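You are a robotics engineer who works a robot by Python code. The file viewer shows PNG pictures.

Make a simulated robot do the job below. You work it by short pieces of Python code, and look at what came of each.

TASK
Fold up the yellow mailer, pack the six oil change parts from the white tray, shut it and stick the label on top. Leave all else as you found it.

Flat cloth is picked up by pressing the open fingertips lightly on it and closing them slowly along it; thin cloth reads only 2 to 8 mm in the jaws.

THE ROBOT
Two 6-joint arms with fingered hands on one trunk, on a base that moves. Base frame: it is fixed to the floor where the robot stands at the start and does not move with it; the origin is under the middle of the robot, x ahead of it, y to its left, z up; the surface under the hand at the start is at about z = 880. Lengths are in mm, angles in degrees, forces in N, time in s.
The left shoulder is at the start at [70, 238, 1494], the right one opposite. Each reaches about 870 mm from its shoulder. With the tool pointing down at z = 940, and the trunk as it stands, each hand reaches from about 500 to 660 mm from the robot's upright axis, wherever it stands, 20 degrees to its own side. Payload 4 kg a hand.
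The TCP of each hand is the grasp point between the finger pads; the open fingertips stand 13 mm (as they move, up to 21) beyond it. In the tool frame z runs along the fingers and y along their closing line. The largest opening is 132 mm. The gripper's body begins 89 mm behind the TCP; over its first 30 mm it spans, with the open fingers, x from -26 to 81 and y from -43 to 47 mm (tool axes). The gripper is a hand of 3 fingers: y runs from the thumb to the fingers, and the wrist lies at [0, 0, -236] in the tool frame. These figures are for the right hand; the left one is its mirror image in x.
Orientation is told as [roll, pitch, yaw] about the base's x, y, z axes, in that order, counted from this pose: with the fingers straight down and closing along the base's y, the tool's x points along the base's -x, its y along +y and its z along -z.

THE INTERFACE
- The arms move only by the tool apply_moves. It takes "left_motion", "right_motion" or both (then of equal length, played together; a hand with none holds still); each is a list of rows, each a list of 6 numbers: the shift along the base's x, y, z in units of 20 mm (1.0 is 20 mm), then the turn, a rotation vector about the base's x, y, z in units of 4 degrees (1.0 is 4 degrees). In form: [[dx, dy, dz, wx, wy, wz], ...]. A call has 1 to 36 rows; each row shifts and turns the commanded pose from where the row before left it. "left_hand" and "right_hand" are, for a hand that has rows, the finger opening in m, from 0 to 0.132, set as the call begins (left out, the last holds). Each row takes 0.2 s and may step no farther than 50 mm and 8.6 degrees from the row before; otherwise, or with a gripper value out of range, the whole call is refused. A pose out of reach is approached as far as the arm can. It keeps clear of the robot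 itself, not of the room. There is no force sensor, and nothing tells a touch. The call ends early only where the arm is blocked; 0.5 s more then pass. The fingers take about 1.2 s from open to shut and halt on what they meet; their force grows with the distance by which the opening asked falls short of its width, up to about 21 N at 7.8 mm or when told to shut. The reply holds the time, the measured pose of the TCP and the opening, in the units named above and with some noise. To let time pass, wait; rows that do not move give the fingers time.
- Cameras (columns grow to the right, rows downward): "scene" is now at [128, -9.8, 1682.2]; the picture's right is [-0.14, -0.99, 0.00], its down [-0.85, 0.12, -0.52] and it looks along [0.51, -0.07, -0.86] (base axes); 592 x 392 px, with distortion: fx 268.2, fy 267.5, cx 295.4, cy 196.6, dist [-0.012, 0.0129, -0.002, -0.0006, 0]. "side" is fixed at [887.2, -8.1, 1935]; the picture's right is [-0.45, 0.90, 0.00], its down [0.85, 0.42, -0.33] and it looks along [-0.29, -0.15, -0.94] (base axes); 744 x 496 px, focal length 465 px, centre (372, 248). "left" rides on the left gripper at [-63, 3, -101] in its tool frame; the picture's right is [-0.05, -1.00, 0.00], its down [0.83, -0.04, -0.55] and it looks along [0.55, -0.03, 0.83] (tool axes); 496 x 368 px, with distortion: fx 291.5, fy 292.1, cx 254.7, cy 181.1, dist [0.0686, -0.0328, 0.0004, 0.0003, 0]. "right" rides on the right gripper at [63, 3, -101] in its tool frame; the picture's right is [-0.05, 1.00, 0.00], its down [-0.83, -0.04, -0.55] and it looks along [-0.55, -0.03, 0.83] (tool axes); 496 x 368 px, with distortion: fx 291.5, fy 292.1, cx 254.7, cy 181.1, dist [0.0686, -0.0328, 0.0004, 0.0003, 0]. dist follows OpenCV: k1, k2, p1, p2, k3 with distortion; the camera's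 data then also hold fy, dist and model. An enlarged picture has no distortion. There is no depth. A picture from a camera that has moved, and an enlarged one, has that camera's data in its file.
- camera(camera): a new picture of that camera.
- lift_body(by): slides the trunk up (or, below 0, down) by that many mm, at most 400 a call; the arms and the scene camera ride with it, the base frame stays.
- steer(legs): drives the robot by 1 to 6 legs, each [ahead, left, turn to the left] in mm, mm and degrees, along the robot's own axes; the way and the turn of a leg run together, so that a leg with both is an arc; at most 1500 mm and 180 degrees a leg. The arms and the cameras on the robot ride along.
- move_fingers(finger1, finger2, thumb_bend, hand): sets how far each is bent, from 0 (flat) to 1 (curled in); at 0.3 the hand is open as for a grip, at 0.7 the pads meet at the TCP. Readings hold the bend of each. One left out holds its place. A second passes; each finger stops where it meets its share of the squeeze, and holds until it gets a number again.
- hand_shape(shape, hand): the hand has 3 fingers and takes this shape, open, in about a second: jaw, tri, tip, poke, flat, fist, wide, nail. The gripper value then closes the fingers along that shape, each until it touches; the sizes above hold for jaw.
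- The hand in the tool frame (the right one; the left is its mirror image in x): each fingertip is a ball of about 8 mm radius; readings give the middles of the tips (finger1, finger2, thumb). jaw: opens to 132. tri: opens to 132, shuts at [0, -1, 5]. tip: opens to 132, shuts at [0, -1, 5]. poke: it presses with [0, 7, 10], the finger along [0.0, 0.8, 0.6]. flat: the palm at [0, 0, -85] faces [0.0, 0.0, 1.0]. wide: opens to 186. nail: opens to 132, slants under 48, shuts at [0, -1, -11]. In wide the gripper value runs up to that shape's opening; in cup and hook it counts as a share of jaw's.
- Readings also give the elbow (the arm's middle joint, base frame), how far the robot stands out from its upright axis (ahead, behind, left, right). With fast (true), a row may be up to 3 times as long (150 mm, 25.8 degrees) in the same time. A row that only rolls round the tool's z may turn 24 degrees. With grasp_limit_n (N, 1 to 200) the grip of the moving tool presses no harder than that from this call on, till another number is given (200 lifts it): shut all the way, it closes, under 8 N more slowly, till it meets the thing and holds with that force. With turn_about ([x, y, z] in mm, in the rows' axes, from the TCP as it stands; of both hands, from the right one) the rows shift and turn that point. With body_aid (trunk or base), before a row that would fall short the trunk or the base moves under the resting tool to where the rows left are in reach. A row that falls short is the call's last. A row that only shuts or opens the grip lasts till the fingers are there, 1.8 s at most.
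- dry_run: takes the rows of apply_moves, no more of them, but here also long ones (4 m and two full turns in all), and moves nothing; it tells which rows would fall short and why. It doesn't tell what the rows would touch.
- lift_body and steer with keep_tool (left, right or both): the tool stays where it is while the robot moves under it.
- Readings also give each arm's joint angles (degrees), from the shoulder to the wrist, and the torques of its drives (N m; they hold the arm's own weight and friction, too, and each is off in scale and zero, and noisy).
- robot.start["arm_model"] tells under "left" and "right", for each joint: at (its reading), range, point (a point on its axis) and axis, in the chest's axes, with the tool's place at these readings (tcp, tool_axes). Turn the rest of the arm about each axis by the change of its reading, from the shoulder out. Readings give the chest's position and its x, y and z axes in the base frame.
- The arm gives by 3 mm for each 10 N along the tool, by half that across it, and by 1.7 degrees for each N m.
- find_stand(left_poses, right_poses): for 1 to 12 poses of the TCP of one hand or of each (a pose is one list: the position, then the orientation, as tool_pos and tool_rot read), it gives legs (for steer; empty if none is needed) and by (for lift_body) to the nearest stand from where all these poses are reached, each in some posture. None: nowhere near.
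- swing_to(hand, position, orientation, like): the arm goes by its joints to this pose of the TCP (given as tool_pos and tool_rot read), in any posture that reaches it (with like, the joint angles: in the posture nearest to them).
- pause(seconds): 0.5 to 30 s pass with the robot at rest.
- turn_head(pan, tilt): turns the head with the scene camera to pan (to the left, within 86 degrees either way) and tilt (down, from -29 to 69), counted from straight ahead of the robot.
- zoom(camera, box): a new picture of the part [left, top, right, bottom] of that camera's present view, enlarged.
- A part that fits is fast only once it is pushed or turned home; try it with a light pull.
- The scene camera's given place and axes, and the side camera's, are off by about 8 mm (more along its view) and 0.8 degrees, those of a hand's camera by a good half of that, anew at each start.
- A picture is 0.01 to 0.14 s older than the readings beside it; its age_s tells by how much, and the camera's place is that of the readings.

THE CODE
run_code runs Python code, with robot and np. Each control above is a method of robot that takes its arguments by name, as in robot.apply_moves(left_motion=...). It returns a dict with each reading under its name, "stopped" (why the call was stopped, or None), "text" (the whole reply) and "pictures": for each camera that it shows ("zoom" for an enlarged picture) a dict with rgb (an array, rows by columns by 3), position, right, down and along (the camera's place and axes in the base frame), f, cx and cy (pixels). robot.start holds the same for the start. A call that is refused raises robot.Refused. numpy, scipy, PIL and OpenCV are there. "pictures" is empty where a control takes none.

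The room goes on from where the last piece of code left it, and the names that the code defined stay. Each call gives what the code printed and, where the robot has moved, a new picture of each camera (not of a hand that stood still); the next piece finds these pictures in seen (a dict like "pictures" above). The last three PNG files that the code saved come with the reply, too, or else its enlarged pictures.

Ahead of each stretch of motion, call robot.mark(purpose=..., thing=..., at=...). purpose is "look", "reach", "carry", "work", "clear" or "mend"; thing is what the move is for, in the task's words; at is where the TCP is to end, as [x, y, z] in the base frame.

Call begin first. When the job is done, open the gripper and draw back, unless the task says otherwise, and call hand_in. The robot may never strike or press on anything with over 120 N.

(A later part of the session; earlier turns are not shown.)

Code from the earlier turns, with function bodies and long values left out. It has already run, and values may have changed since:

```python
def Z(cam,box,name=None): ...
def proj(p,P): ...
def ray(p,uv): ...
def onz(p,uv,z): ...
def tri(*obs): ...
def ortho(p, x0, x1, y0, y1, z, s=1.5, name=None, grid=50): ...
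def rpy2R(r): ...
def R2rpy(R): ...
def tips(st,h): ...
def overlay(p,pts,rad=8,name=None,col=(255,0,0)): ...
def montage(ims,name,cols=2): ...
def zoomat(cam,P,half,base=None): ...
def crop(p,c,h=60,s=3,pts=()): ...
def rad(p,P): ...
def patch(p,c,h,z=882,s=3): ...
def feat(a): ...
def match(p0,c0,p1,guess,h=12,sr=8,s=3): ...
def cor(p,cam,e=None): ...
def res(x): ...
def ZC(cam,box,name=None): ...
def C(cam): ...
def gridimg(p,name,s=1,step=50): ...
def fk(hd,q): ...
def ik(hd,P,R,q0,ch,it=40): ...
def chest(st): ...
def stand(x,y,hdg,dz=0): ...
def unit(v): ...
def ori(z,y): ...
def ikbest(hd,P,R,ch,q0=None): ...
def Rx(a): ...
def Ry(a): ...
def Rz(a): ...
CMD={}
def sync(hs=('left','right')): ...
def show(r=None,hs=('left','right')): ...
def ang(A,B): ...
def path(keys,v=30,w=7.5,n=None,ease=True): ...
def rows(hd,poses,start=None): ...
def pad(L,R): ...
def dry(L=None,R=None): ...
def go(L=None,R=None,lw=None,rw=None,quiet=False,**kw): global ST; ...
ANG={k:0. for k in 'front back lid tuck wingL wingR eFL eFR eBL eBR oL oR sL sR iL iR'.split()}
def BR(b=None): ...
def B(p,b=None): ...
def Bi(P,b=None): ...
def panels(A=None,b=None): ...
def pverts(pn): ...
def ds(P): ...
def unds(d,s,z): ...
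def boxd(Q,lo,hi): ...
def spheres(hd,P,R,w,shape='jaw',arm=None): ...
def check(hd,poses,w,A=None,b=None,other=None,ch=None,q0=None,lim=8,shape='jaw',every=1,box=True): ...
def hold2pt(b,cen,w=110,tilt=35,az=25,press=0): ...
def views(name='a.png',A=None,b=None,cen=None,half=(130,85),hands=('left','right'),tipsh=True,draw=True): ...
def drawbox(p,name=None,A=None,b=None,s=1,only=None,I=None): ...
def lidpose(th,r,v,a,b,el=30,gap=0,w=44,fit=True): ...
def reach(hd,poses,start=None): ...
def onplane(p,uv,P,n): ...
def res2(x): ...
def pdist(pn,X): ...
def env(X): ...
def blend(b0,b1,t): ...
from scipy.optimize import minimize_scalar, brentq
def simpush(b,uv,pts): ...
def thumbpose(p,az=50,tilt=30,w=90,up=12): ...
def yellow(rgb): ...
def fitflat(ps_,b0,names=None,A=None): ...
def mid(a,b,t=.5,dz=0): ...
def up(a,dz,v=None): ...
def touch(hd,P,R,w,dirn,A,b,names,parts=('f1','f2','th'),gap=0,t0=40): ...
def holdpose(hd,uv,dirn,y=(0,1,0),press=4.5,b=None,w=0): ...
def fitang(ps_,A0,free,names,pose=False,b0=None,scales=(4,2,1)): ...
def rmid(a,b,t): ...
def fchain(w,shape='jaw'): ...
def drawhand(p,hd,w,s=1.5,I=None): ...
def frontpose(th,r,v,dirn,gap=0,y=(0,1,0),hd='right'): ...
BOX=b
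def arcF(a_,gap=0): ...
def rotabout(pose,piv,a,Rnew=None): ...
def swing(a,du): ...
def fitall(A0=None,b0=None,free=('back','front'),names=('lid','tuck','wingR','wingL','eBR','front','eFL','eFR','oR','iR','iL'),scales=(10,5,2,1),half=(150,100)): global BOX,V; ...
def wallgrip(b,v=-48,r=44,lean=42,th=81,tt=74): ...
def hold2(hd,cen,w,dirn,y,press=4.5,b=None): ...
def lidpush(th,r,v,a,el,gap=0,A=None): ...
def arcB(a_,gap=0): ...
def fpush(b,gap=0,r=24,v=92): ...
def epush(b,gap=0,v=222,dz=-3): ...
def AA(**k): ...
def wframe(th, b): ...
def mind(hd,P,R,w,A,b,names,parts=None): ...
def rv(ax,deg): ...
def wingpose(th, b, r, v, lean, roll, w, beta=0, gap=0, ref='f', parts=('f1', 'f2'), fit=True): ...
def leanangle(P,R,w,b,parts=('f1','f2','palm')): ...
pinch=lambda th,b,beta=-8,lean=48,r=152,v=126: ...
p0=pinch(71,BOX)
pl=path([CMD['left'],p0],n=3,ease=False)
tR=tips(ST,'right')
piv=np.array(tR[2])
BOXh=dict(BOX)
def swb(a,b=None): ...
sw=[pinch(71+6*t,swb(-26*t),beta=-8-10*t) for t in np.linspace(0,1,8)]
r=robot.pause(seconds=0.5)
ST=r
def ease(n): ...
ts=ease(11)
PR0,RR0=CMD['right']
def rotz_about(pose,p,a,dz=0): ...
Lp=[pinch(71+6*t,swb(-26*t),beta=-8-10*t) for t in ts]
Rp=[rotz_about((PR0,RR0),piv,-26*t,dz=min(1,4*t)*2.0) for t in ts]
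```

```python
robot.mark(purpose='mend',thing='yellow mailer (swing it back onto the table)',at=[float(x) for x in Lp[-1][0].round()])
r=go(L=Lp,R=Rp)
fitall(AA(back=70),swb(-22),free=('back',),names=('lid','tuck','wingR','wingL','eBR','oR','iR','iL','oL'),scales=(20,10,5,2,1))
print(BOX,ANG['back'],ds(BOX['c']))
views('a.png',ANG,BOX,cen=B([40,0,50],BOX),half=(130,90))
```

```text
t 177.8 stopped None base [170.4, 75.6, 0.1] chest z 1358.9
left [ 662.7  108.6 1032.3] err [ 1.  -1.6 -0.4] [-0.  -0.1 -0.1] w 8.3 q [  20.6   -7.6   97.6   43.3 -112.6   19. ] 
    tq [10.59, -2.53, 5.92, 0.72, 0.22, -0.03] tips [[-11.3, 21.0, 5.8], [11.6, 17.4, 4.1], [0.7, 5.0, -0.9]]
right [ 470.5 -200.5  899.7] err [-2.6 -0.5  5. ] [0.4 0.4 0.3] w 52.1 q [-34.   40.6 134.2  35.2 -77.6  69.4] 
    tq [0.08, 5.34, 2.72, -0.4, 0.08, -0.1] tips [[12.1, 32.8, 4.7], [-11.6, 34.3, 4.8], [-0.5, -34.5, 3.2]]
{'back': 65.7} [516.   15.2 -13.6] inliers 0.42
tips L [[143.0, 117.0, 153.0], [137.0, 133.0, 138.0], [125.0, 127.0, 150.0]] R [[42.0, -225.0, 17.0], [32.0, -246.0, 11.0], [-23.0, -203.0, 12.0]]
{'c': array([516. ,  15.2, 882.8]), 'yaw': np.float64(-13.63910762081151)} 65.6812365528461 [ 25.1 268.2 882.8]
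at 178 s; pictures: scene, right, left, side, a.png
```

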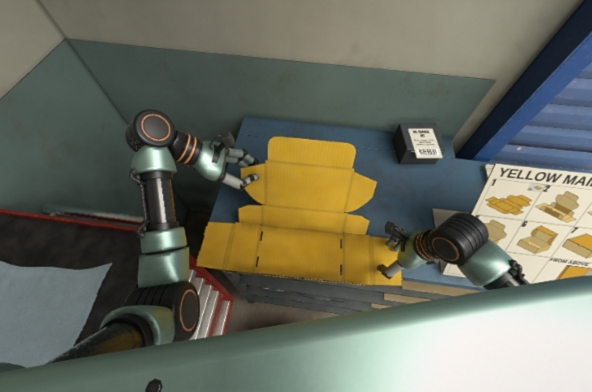

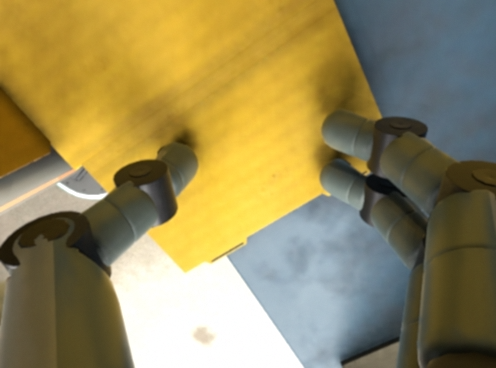

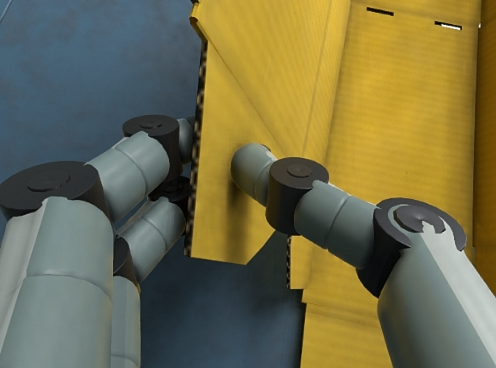

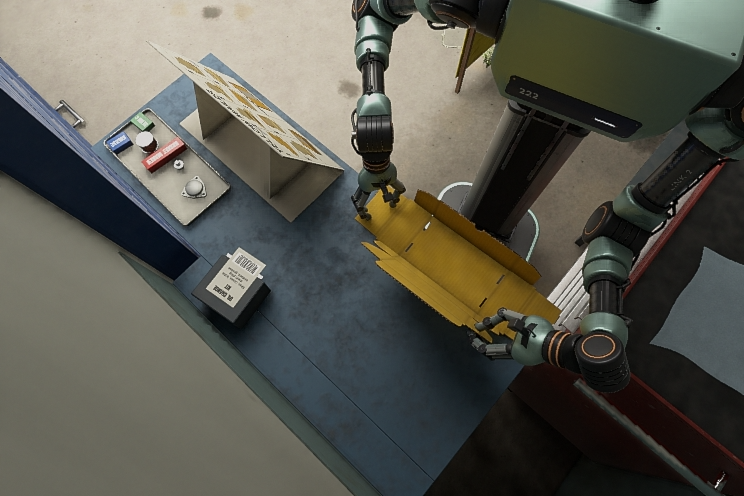

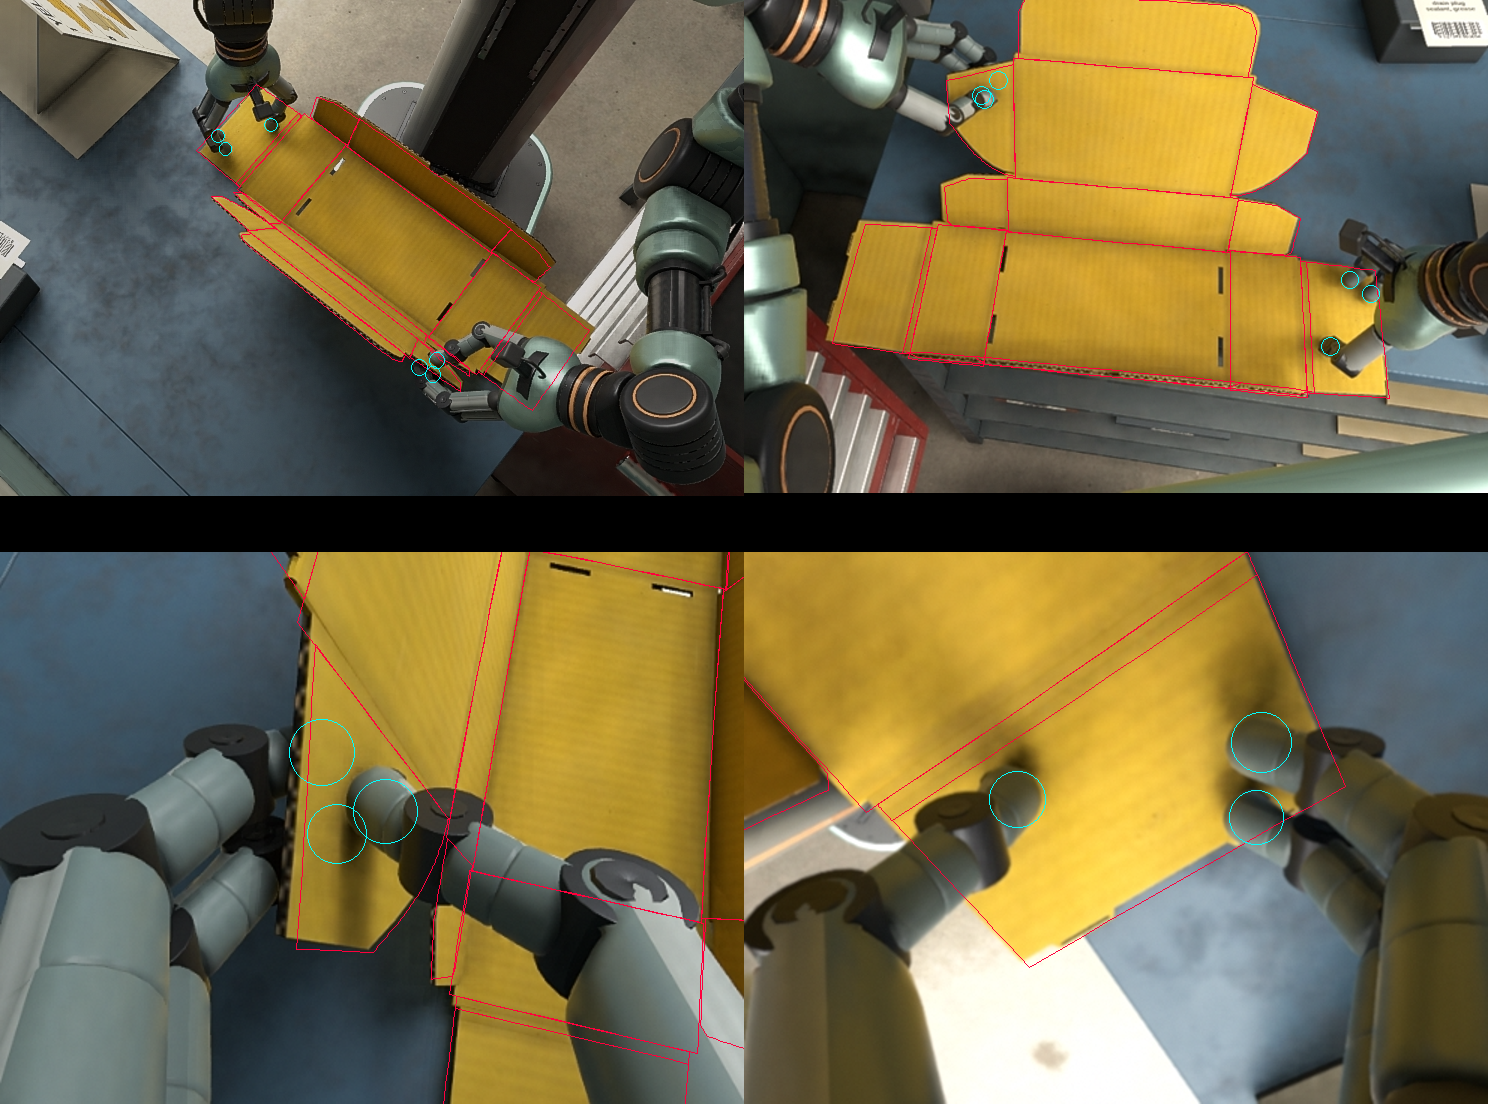

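```python
def inwall(Pw,th,b):
    H,er,ev,en=wframe(th,b); d=Pw-H; return np.array([d@er,d@ev,d@en])
P,R=CMD['left']; tp=np.array([0,12,2.5])
rr,vv,nn=inwall(P+R@tp,ANG['back'],BOX); print(rr,vv,nn)
H,er,ev,en=wframe(ANG['back'],BOX); print('z in wall',[round(R[:,2]@e,2) for e in (er,ev,en)],'x',[round(R[:,0]@e,2) for e in (er,ev,en)])
def pinch2(th,b,beta,roll=180,lean=48,dr=0):
    P,R=wingpose(th,b,rr+dr,vv,lean,roll,0,beta=beta,ref='c',fit=False)
    return (P+R@np.array([0,0,4.])-R@tp,R)
for be in(-30,-25,-20):
  for ro in (175,180,185,190): 
    q=pinch2(ANG['back'],BOX,be,ro); print(be,ro,(q[0]-P).round(1),round(ang(q[1],R),1))
PR,RR=CMD['right']
for th in (100,115,125,135):
    print(th,mind('right',PR+[0,0,5],RR,52,AA(back=th),BOX,['wingR','lid','eBR','tuck']))
```

```text
162.23208902044195 127.07319262300565 -2.7974451474796203
z in wall [np.float64(-0.58), np.float64(-0.71), np.float64(0.4)] x [np.float64(-0.72), np.float64(0.68), np.float64(0.18)]
-30 175 [ 2.2 -2.3 -1.3] 8.6
-30 180 [ 2.3 -3.1 -0.6] 12.1
-30 185 [ 2.5 -3.8  0.1] 16.3
-30 190 [ 2.8 -4.6  0.8] 20.9
-25 175 [ 2.4 -1.6 -0.5] 5.8
-25 180 [ 2.5 -2.4  0.2] 10.3
-25 185 [ 2.7 -3.1  0.9] 15.2
-25 190 [ 3.  -3.8  1.6] 20.1
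-20 175 [ 2.7 -0.9  0.2] 6.6
-20 180 [ 2.8 -1.6  0.9] 10.8
-20 185 [ 3.  -2.4  1.6] 15.6
-20 190 [ 3.3 -3.1  2.3] 20.4
100 (7.0, 'wingR', 'cam', 43)
115 (7.1, 'wingR', 'cam', 43)
125 (26.4, 'wingR', 'cam', 43)
135 (39.8, 'wingR', 'th', 26)
at 178 s; pictures: none, as the robot has not moved
```

```python
tR=tips(ST,'right'); ax=unit(np.array(tR[1])-np.array(tR[2])); ax[2]=0; ax=unit(ax)
cpt=(np.array(tR[1])+np.array(tR[2]))/2-[0,0,5]
Q=rv(ax,9)
R1=(cpt+Q@(PR-cpt)+[0,0,-7.5],Q@RR)
print(R1[0],R1[1][:,2],RR[:,2],[mind('right',R1[0]+[0,0,12],R1[1],52,AA(back=th),BOX,['wingR','lid','eBR','tuck'])[0] for th in range(95,136,5)])
check('right',[R1],52,box=False)
B0=dict(BOX)
K=[CMD['left'],pinch2(75,B0,-20,167),pinch2(85,B0,-15,163),pinch2(96,B0,-10,162),pinch2(108,B0,-5,164)]
Lp=path(K,v=18,w=6)
Lp=[CMD['left']]+Lp
Rp=path([CMD['right'],R1],n=3); Rp=Rp+[Rp[-1]]*(len(Lp)-3)
print(len(Lp)); check('left',Lp,0,box=False,every=3)
```

```text
[ 472.4 -200.6  888.3] [ 0.3  0.2 -0.9] [ 0.2  0.1 -1. ] [34.9, 26.1, 19.3, 16.0, 17.1, 22.2, 30.1, 39.5, 43.3]
0 [ 472 -201  888] [-42  49 132  37 -56  73]  table:thtip:-6
10
0 [ 662  110 1033] [  21   -7   97   44 -112   19]  
3 [ 633  119 1040] [  14   -6  108   45 -113    9]  
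6 [ 591  131 1040] [   5   -2  118   51 -109   -4]  
9 [ 553  140 1031] [  -5    3  126   57 -101  -13]
at 178 s; pictures: none, as the robot has not moved
```

```python
robot.mark(purpose='work',thing='yellow mailer (fold the back wall)',at=[float(x) for x in Lp[-1][0].round()])
r=go(L=Lp,R=Rp)
fitall(AA(back=100),BOX,free=('back',),names=('lid','tuck','wingR','wingL','eBR','oR','iR','iL','oL'),scales=(20,10,5,2,1))
print(BOX,ANG['back'],ds(BOX['c']))
views('a.png',ANG,BOX,cen=B([20,0,50],BOX),half=(130,90))
```

```text
t 180.3 stopped None base [170.5, 75.6, 0.1] chest z 1360.2
left [ 550.5  139.3 1033.6] err [-2.3 -1.2  2.5] [ 0.  -0.3 -0.1] w 7.5 q [  -5.1    2.3  126.4   55.9 -102.1  -13.1] 
    tq [5.25, -0.19, 5.81, 0.93, 0.03, -0.03] tips [[-11.5, 20.9, 3.7], [11.6, 17.4, 4.1], [-0.3, 3.4, 0.5]]
right [ 467.4 -199.6  900.9] err [-5.   1.  12.6] [0.3 0.3 0.7] w 51.4 q [-44.1  55.1 134.   38.  -53.8  77.8] 
    tq [-5.8, 4.46, -2.08, 0.33, -0.33, 0.21] tips [[12.1, 32.8, 4.7], [-12.2, 34.4, 6.2], [0.3, -34.0, 4.3]]
{'back': 109.0} [513.7  19.  -12.9] inliers 0.33
tips L [[22.0, 112.0, 167.0], [30.0, 128.0, 151.0], [12.0, 124.0, 153.0]] R [[38.0, -229.0, 21.0], [29.0, -249.0, 10.0], [-25.0, -205.0, 12.0]]
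{'c': array([513.7,  19. , 882.8]), 'yaw': np.float64(-12.864410768011098)} 109.01612516150445 [ 21.9 265.1 882.8]
at 180 s; pictures: scene, right, left, side, a.png
```

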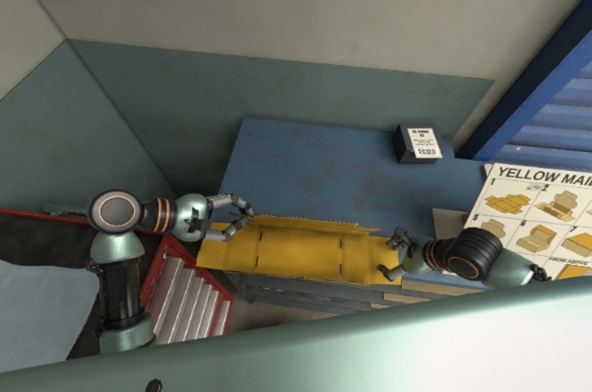

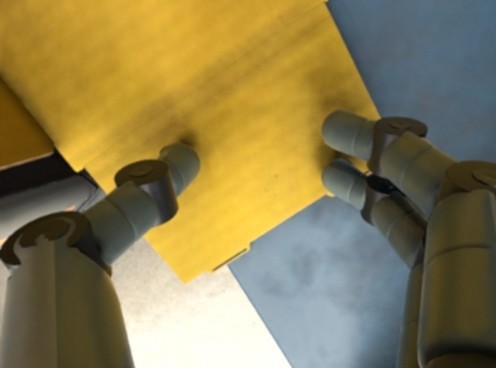

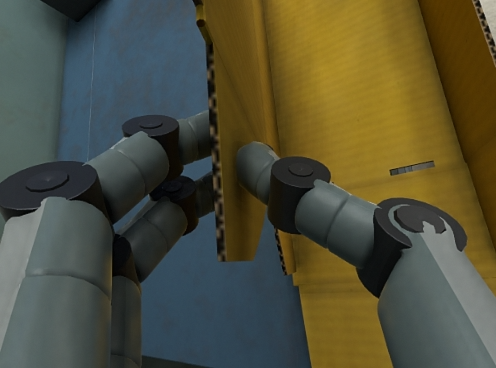

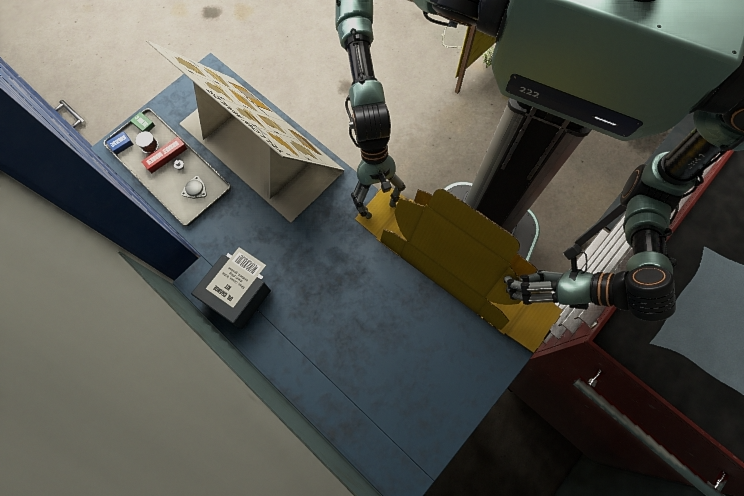

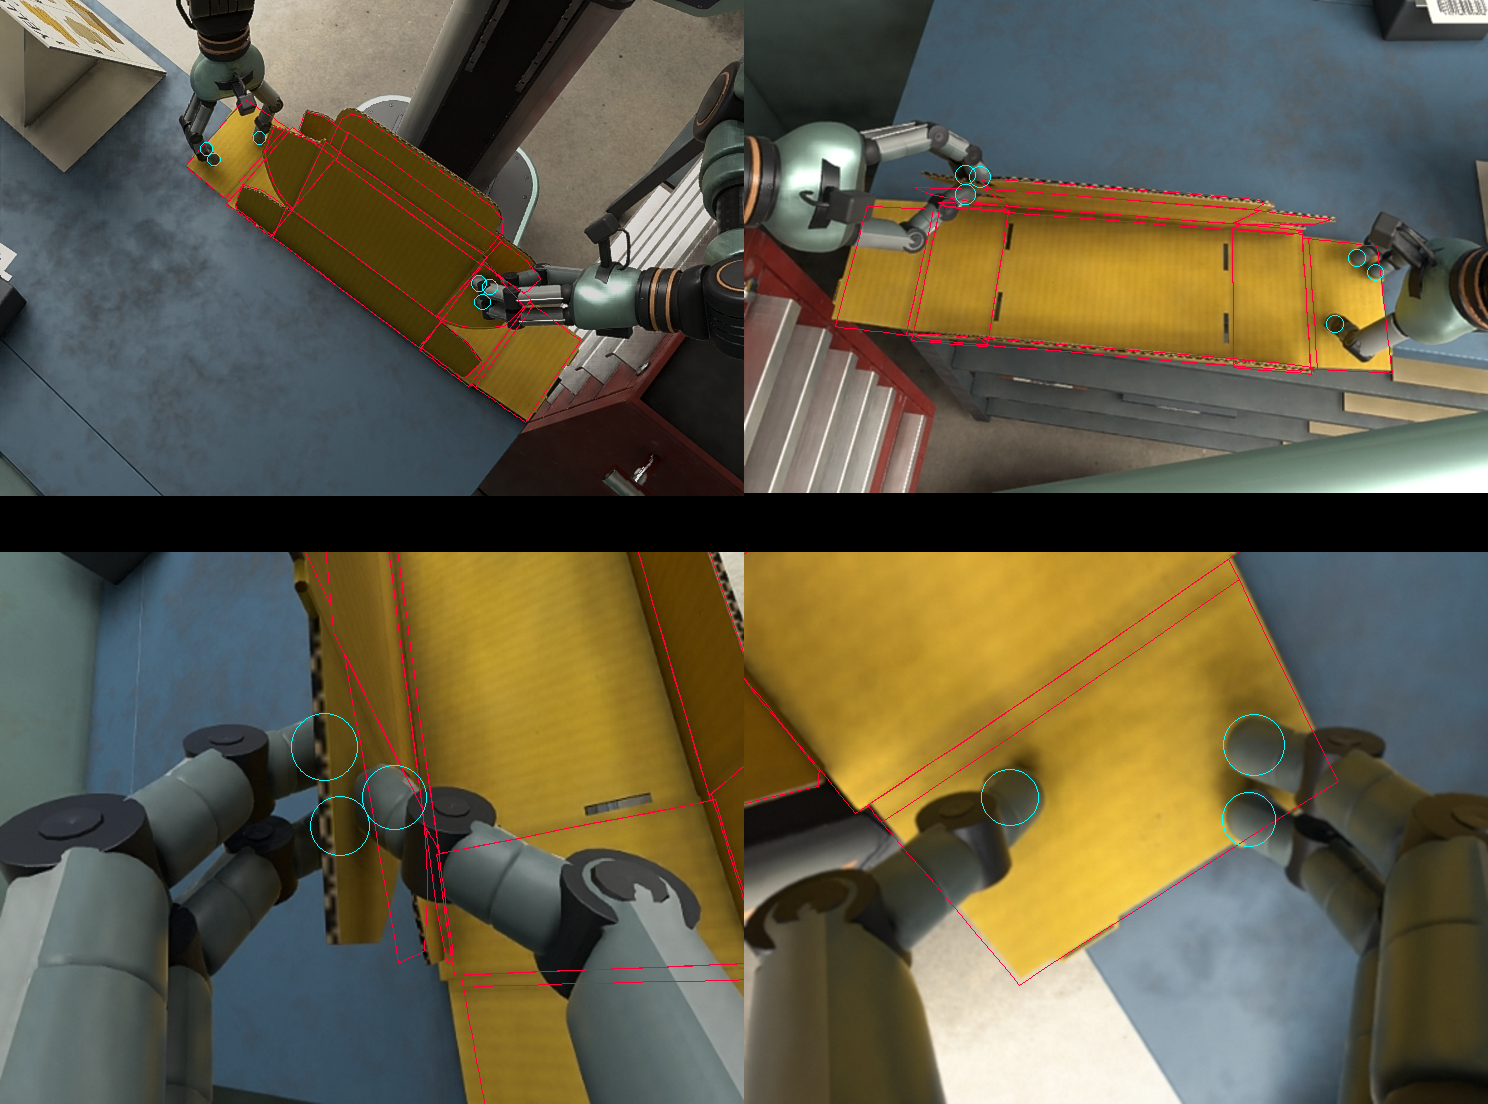

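```python
B0=blend(B0,BOX,0.7)
K=[CMD['left'],pinch2(118,B0,-3,168),pinch2(128,B0,0,172),pinch2(138,B0,2,175)]
Lp=path(K,v=18,w=6)
print(len(Lp)); check('left',Lp,0,box=False,every=2)
print(reach('left',Lp)[:60])
robot.mark(purpose='work',thing='yellow mailer (fold the back wall)',at=[float(x) for x in Lp[-1][0].round()])
r=go(L=Lp)
fitall(AA(back=135),BOX,free=('back','lid'),names=('lid','tuck','wingR','eBR','eBL','oR','iR','iL','oL'),scales=(10,5,2,1))
print(BOX,ANG['back'],ds(BOX['c']))
views('a.png',ANG,BOX,cen=B([0,0,50],BOX),half=(130,90))
```

```text
6
0 [ 545  143 1028] [ -7   4 126  57 -99 -15]  
2 [ 515  152 1012] [-18  10 131  62 -86 -22]  
4 [489 157 989] [-29  14 130  67 -73 -35]  
5 [483 159 982] [-31  15 130  68 -69 -39]  
every row is in reach
left fingertips at the last pose, as n
t 181.9 stopped None base [170.5, 75.6, 0.1] chest z 1360.1
left [480.2 158.5 982.3] err [-2.9 -0.1 -0. ] [-0.  -0.5  0.1] w 7.4 q [-32.9  15.6 131.2  68.9 -67.9 -39.4] 
    tq [-0.49, 2.9, 6.3, 0.81, -0.15, 0.05] tips [[-12.4, 18.7, 3.9], [11.5, 17.9, 3.6], [-0.3, 3.4, 0.5]]
{'back': 110.6, 'lid': 39.5} [509.1  22.2 -11.4] inliers 0.38
tips L [[-50.0, 115.0, 117.0], [-35.0, 131.0, 107.0], [-53.0, 127.0, 102.0]] R [[39.0, -231.0, 20.0], [26.0, -250.0, 9.0], [-24.0, -206.0, 11.0]]
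{'c': array([509.1,  22.2, 882.8]), 'yaw': np.float64(-11.37491552148383)} 110.59955203771233 [ 16.6 263.3 882.8]
at 182 s; pictures: scene, left, side, a.png
```

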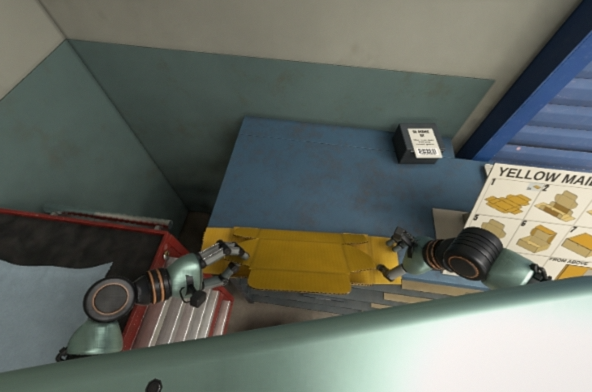

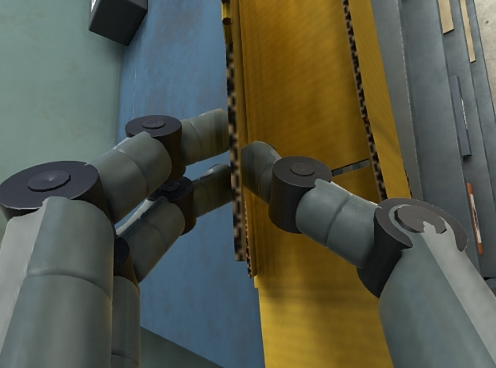

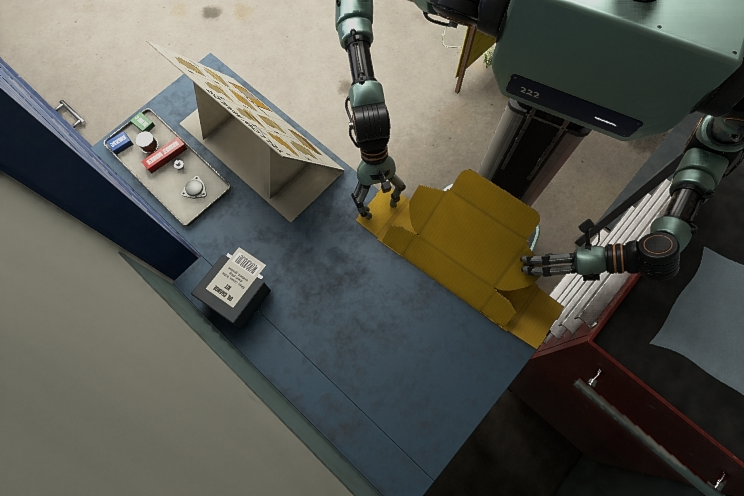

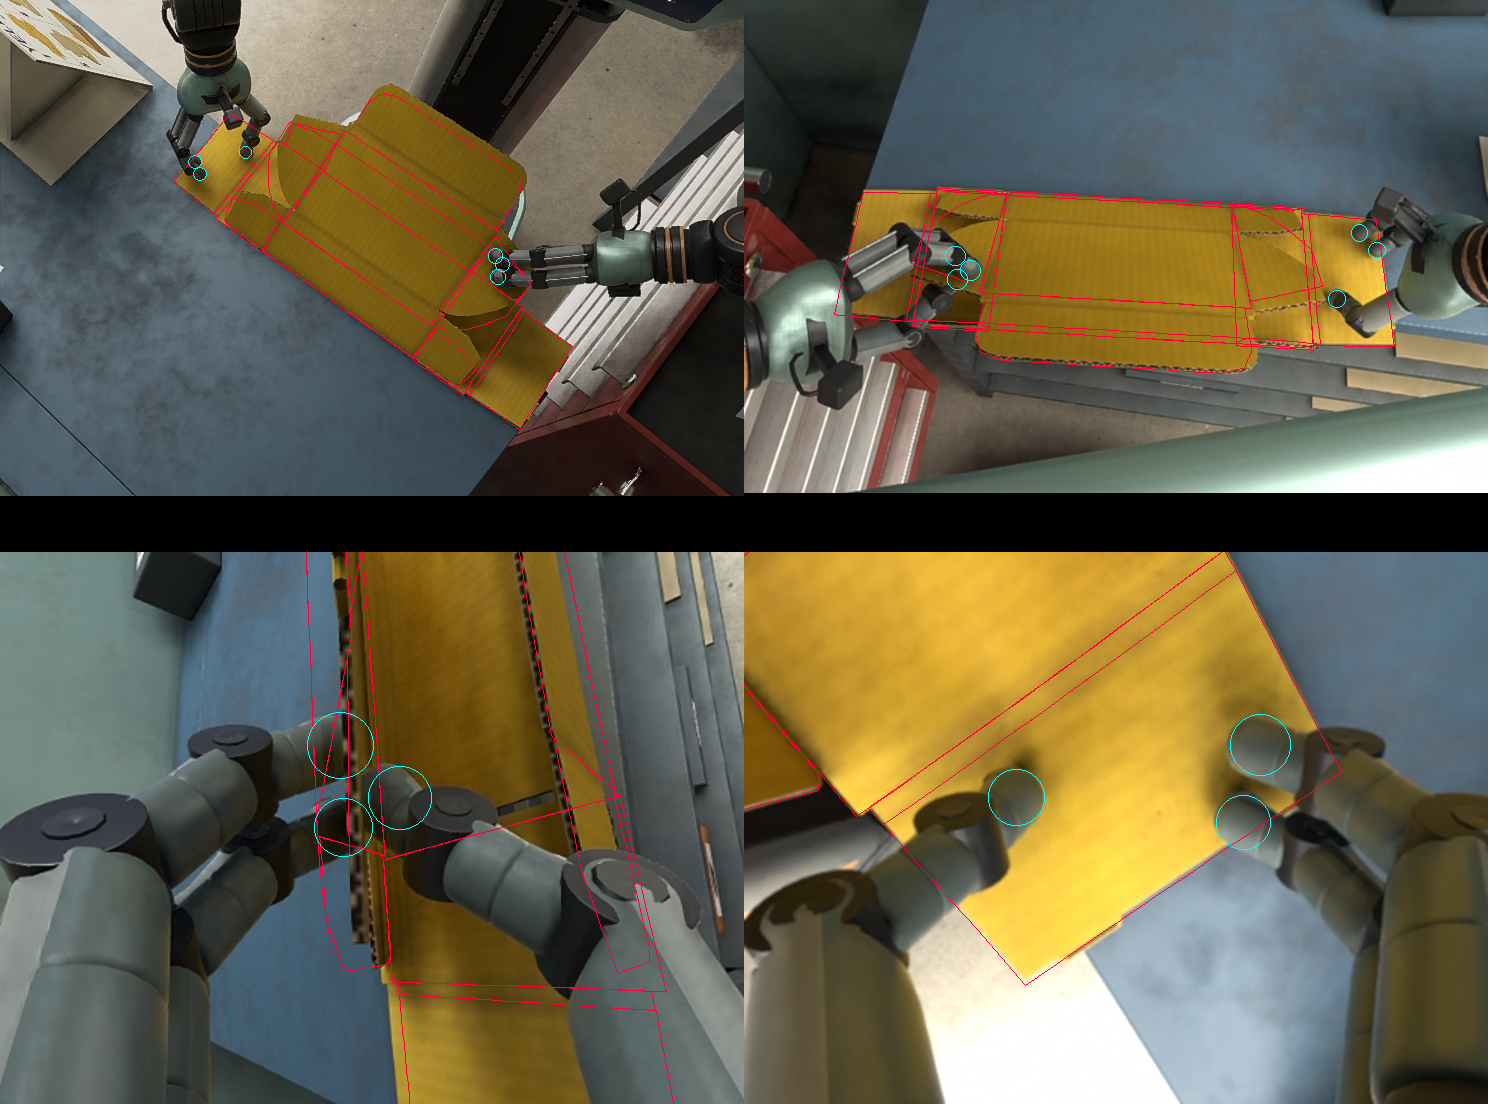

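```python
ANG['lid']=0
fitall(AA(back=134,lid=0),BOX,free=('back',),names=('lid','tuck','wingR','eBR','eBL','oR','iR','iL','oL'),scales=(4,2,1))
B1=dict(BOX)
K=[CMD['left']]+[pinch2(t,B1,be,180) for t,be in ((122,0),(105,-4),(90,-8),(80,-10))]
Lp=path(K,v=28,w=8)
check('left',Lp,0,box=False,every=4)
robot.mark(purpose='work',thing='yellow mailer (let the back wall come upright)',at=[float(x) for x in Lp[-1][0].round()])
r=go(L=Lp)
P,R=CMD['left']
out=(P-R[:,2]*50+R[:,1]*14,R)
Lp=[CMD['left']]+path([CMD['left'],out],n=4)
robot.mark(purpose='clear',thing='yellow mailer (lid wing)',at=[float(x) for x in out[0].round()])
r=go(L=Lp,lw=44)
fitall(AA(back=68,lid=0),BOX,free=('back',),names=('lid','tuck','wingR','wingL','eBR','oR','iR','iL','oL'),scales=(20,10,5,2,1))
print(ds(BOX['c']))
views('a.png',ANG,BOX,cen=B([30,0,50],BOX),half=(130,90))
```

```text
{'back': 137.8} [508.7  21.7 -11.3] inliers 0.39
tips L [[-49.0, 116.0, 117.0], [-35.0, 131.0, 107.0], [-53.0, 128.0, 102.0]] R [[39.0, -231.0, 20.0], [26.0, -249.0, 9.0], [-23.0, -205.0, 11.0]]
0 [485 158 989] [-30  14 131  66 -72 -32]  
4 [ 552  144 1038] [  -2    2  125   55 -105   10]  
6 [ 603  133 1044] [  13   -3  110   51 -115   22] IK!2 
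7 [ 615  130 1044] [  16   -4  106   50 -115   24] IK!9 
t 184.6 stopped None base [170.4, 75.5, 0.1] chest z 1359.9
left [ 602.5  133.4 1042.5] err [-12.7   3.1  -1.4] [-1.1 -3.7 -0.5] w 5.4 q [  11.6   -2.6  111.7   51.8 -115.1   22.4] 
    tq [9.31, -0.44, 5.83, 0.49, 0.3, -0.07] tips [[-12.6, 19.3, 4.5], [12.2, 18.1, 5.6], [-0.2, 4.5, -0.4]]
t 188.2 stopped None base [170.4, 75.6, 0.1] chest z 1360.0
left [ 622.5  168.2 1075.6] err [-11.    2.5  -1.5] [-1.1 -3.8 -0.5] w 44.5 q [  17.8    5.6  109.9   61.8 -115.2   28.1] 
    tq [9.98, 0.54, 4.73, 0.45, 0.39, 0.04] tips [[-12.3, 30.3, 4.7], [11.8, 29.5, 5.6], [-0.2, -31.0, 4.2]]
{'back': 59.5} [505.6  23.9 -10.3] inliers 0.58
tips L [[121.0, 154.0, 199.0], [118.0, 170.0, 181.0], [59.0, 156.0, 190.0]] R [[37.0, -231.0, 21.0], [27.0, -251.0, 11.0], [-24.0, -204.0, 12.0]]
[ 12.7 262.6 882.8]
at 188 s; pictures: scene, left, side, a.png
```

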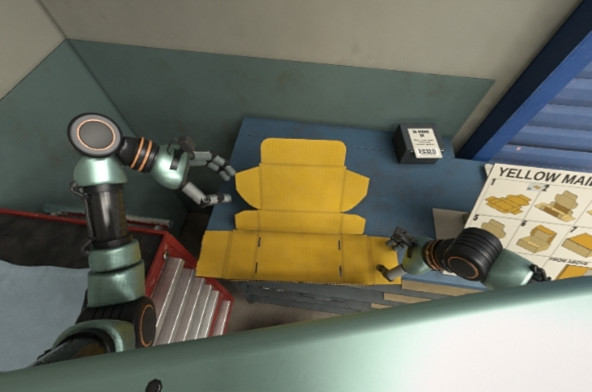

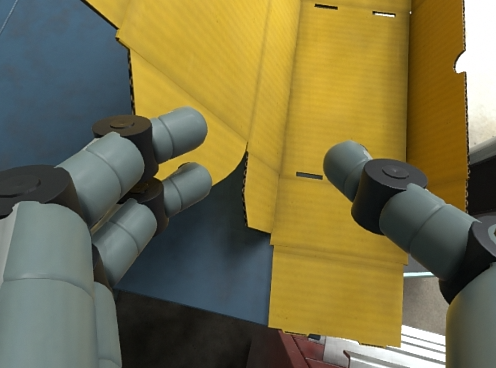

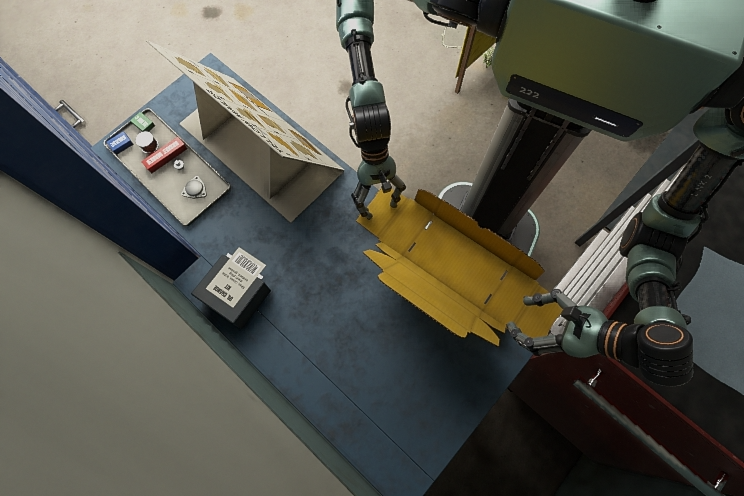

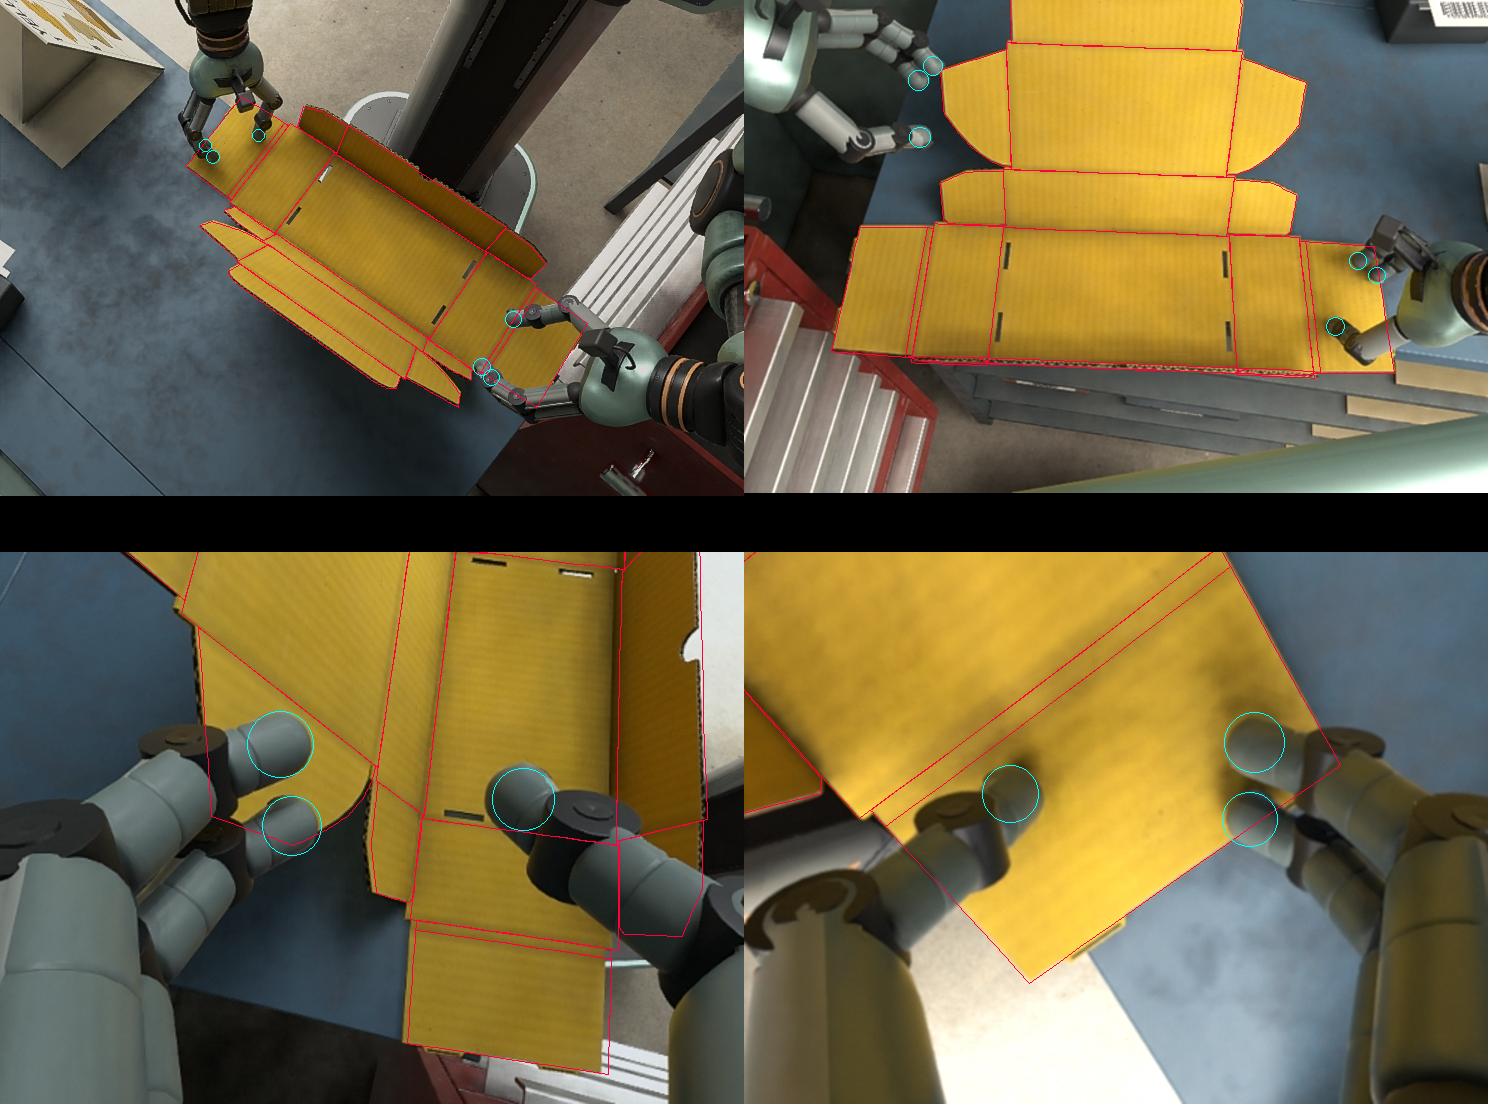

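```python
sync(('left',))
def tipc(w): return fchain(w)[-1]
def floorpress(hd,b,u,v,lam,w,press,tilt=None):
    sg=1 if hd=='left' else -1
    z=np.array([0,-sg*np.sin(np.radians(lam)),-np.cos(np.radians(lam))])
    R0=ori(z,np.array([1.,0,0]))
    y,zz=tipc(w)
    T=np.array([[12,y,zz],[-12,y,zz],[0,-y,zz]])
    def hts(t):
        Rr=Ry(t)@R0; X=T@Rr.T; return Rr,X
    if tilt is None:
        tilt=brentq(lambda t:(lambda X:min(X[0,2],X[1,2])-X[2,2])(hts(t)[1]),-30,30)
    Rr,X=hts(tilt)
    lo=X[np.argmin(X[:2,2])]; c=(lo+X[2])/2
    P=np.array([u,v,0])-[c[0],c[1],0]+[0,0,9.5-press-X[:,2].min()]
    return B(P,b),BR(b)@Rr
tR=tips(ST,'right'); piv=np.array(tR[2]); BOXh=dict(BOX)
B2=swb(-12); print(B2,ds(B2['c']))
W2=75
h0=floorpress('left',BOXh,9,80,52,W2,-2.0)
h1=floorpress('left',B2,16.5,80,52,W2,-2.0)
h2=floorpress('left',B2,2,80,52,W2,-1.5)
h3=floorpress('left',B2,2,80,52,W2,9)
pre=(h0[0]+BR(BOXh)@np.array([8,55,85]),h0[1])
Lp=path([CMD['left'],pre,(h0[0],h0[1],18)],v=32)
print(len(Lp)); q=check('left',Lp,W2,ANG,BOXh,every=2,lim=10)
check('left',[h1,h2,h3],W2,ANG,B2,q0=q)
for th in (85,90,95,100): print(th,mind('left',h2[0],h2[1],W2,AA(back=th,front=th),B2,['back','lid','wingL','eBL']),mind('left',h2[0],h2[1],W2,AA(back=th,front=th),B2,['front','eFL']))
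print(mind('left',h1[0],h1[1],W2,ANG,B2,['back','eBL']))
```

```text
{'c': array([545.2,   7.1, 882.8]), 'yaw': np.float64(-22.269266850665375)} [ 55.4 268.  882.8]
11
0 [ 610  167 1063] [  15    6  110   62 -114   25]  
2 [ 564  161 1016] [   4    6  114   62 -109   16]  
4 [543 151 977] [  -2    5  112   60 -105    7]  
6 [534 137 945] [  -5    1  109   55 -103    1]  
8 [529 118 918] [  -6   -3  106   50 -101   -4]  
10 [528 101 902] [  -7   -6  103   46 -100   -7]  table:f2tip:6 base:f2tip:3 back:f2tip:7
0 [590  75 902] [  12   -9   81   42 -105  -15]  table:f2tip:6 base:f2tip:3 back:f2tip:1 eBL:f2:5
1 [577  81 901] [   9   -9   84   43 -106  -15]  table:f2tip:6 base:f2tip:2 front:th:7 eFL:th:6
2 [577  81 891] [   9   -9   83   43 -105  -16]  table:f2tip:-4 base:f2tip:-8 front:th:5 eFL:th:4
85 (5.2, 'back', 'f2', 20) (3.0, 'eFL', 'th', 27)
90 (1.7, 'eBL', 'f2', 16) (-0.7, 'eFL', 'th', 27)
95 (-2.1, 'eBL', 'f2', 16) (-4.4, 'eFL', 'th', 27)
100 (-7.5, 'back', 'f1', 5) (-8.2, 'eFL', 'th', 27)
(0.5, 'back', 'f2tip', 11)
at 188 s; pictures: none, as the robot has not moved
```

```python
PR0,RR0=CMD['right']
Rl=(PR0+[0,0,8],RR0)
n1=len(Lp)
Rp=[(PR0+[0,0,8*min(1,(i+1)/6)],RR0) for i in range(n1)]
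ts=ease(7)
Lp2=[floorpress('left',swb(-12*t),9+7.5*min(1,3*t),80,52,W2,-2.0) for t in ts]
Rp2=[rotz_about(Rl,piv,-12*t) for t in ts]
print(reach('left',Lp+Lp2)[:40],reach('right',Rp+Rp2)[:40]); check('right',[Rp2[-1]],52,box=False)
robot.mark(purpose='work',thing='yellow mailer (square it up on the table)',at=[float(x) for x in Lp2[-1][0].round()])
r=go(L=Lp+Lp2,R=Rp+Rp2,lw=W2)
fitall(AA(back=58,lid=0),B2,free=('back',),names=('lid','tuck','wingR','wingL','eBR','oR','iR','iL','oL'),scales=(20,10,5,2,1))
print(ds(BOX['c']))
views('a.png',ANG,BOX,cen=B([30,0,30],BOX),half=(130,90))
```

```text
every row is in reach
left fingertips at every row is in reach
right fingertips a
0 [ 466 -206  896] [-44  47 135  29 -58  88]  table:thtip:2
t 192.9 stopped None base [170.4, 75.6, 0.1] chest z 1360.1
left [589.   76.7 901.9] err [-1.   1.6  0.1] [-0.2  0.3  0.6] w 74.9 q [  10.5   -9.5   83.3   42.8 -105.5  -14.2] 
    tq [9.16, -1.56, 4.99, 0.71, -0.09, 0.07] tips [[-12.1, 45.3, 5.6], [12.1, 47.3, 5.6], [0.4, -45.4, 4.1]]
right [ 463.5 -204.9  899.3] err [-2.5  0.7  3. ] [0.7 0.1 0. ] w 53.5 q [-47.1  52.4 136.5  28.  -54.7  93.2] 
    tq [-2.49, 5.19, 1.53, -0.29, -0.63, -0.33] tips [[12.3, 33.8, 5.5], [-12.2, 32.7, 4.9], [0.3, -35.5, 4.2]]
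{'back': 50.0} [543.9  10.1 -22.3] inliers 0.67
tips L [[61.0, 67.0, 30.0], [65.0, 82.0, 11.0], [-28.0, 75.0, 12.0]] R [[43.0, -237.0, 19.0], [30.0, -255.0, 9.0], [-21.0, -208.0, 10.0]]
[ 53.4 265.5 882.8]
at 193 s; pictures: scene, right, left, side, a.png
```

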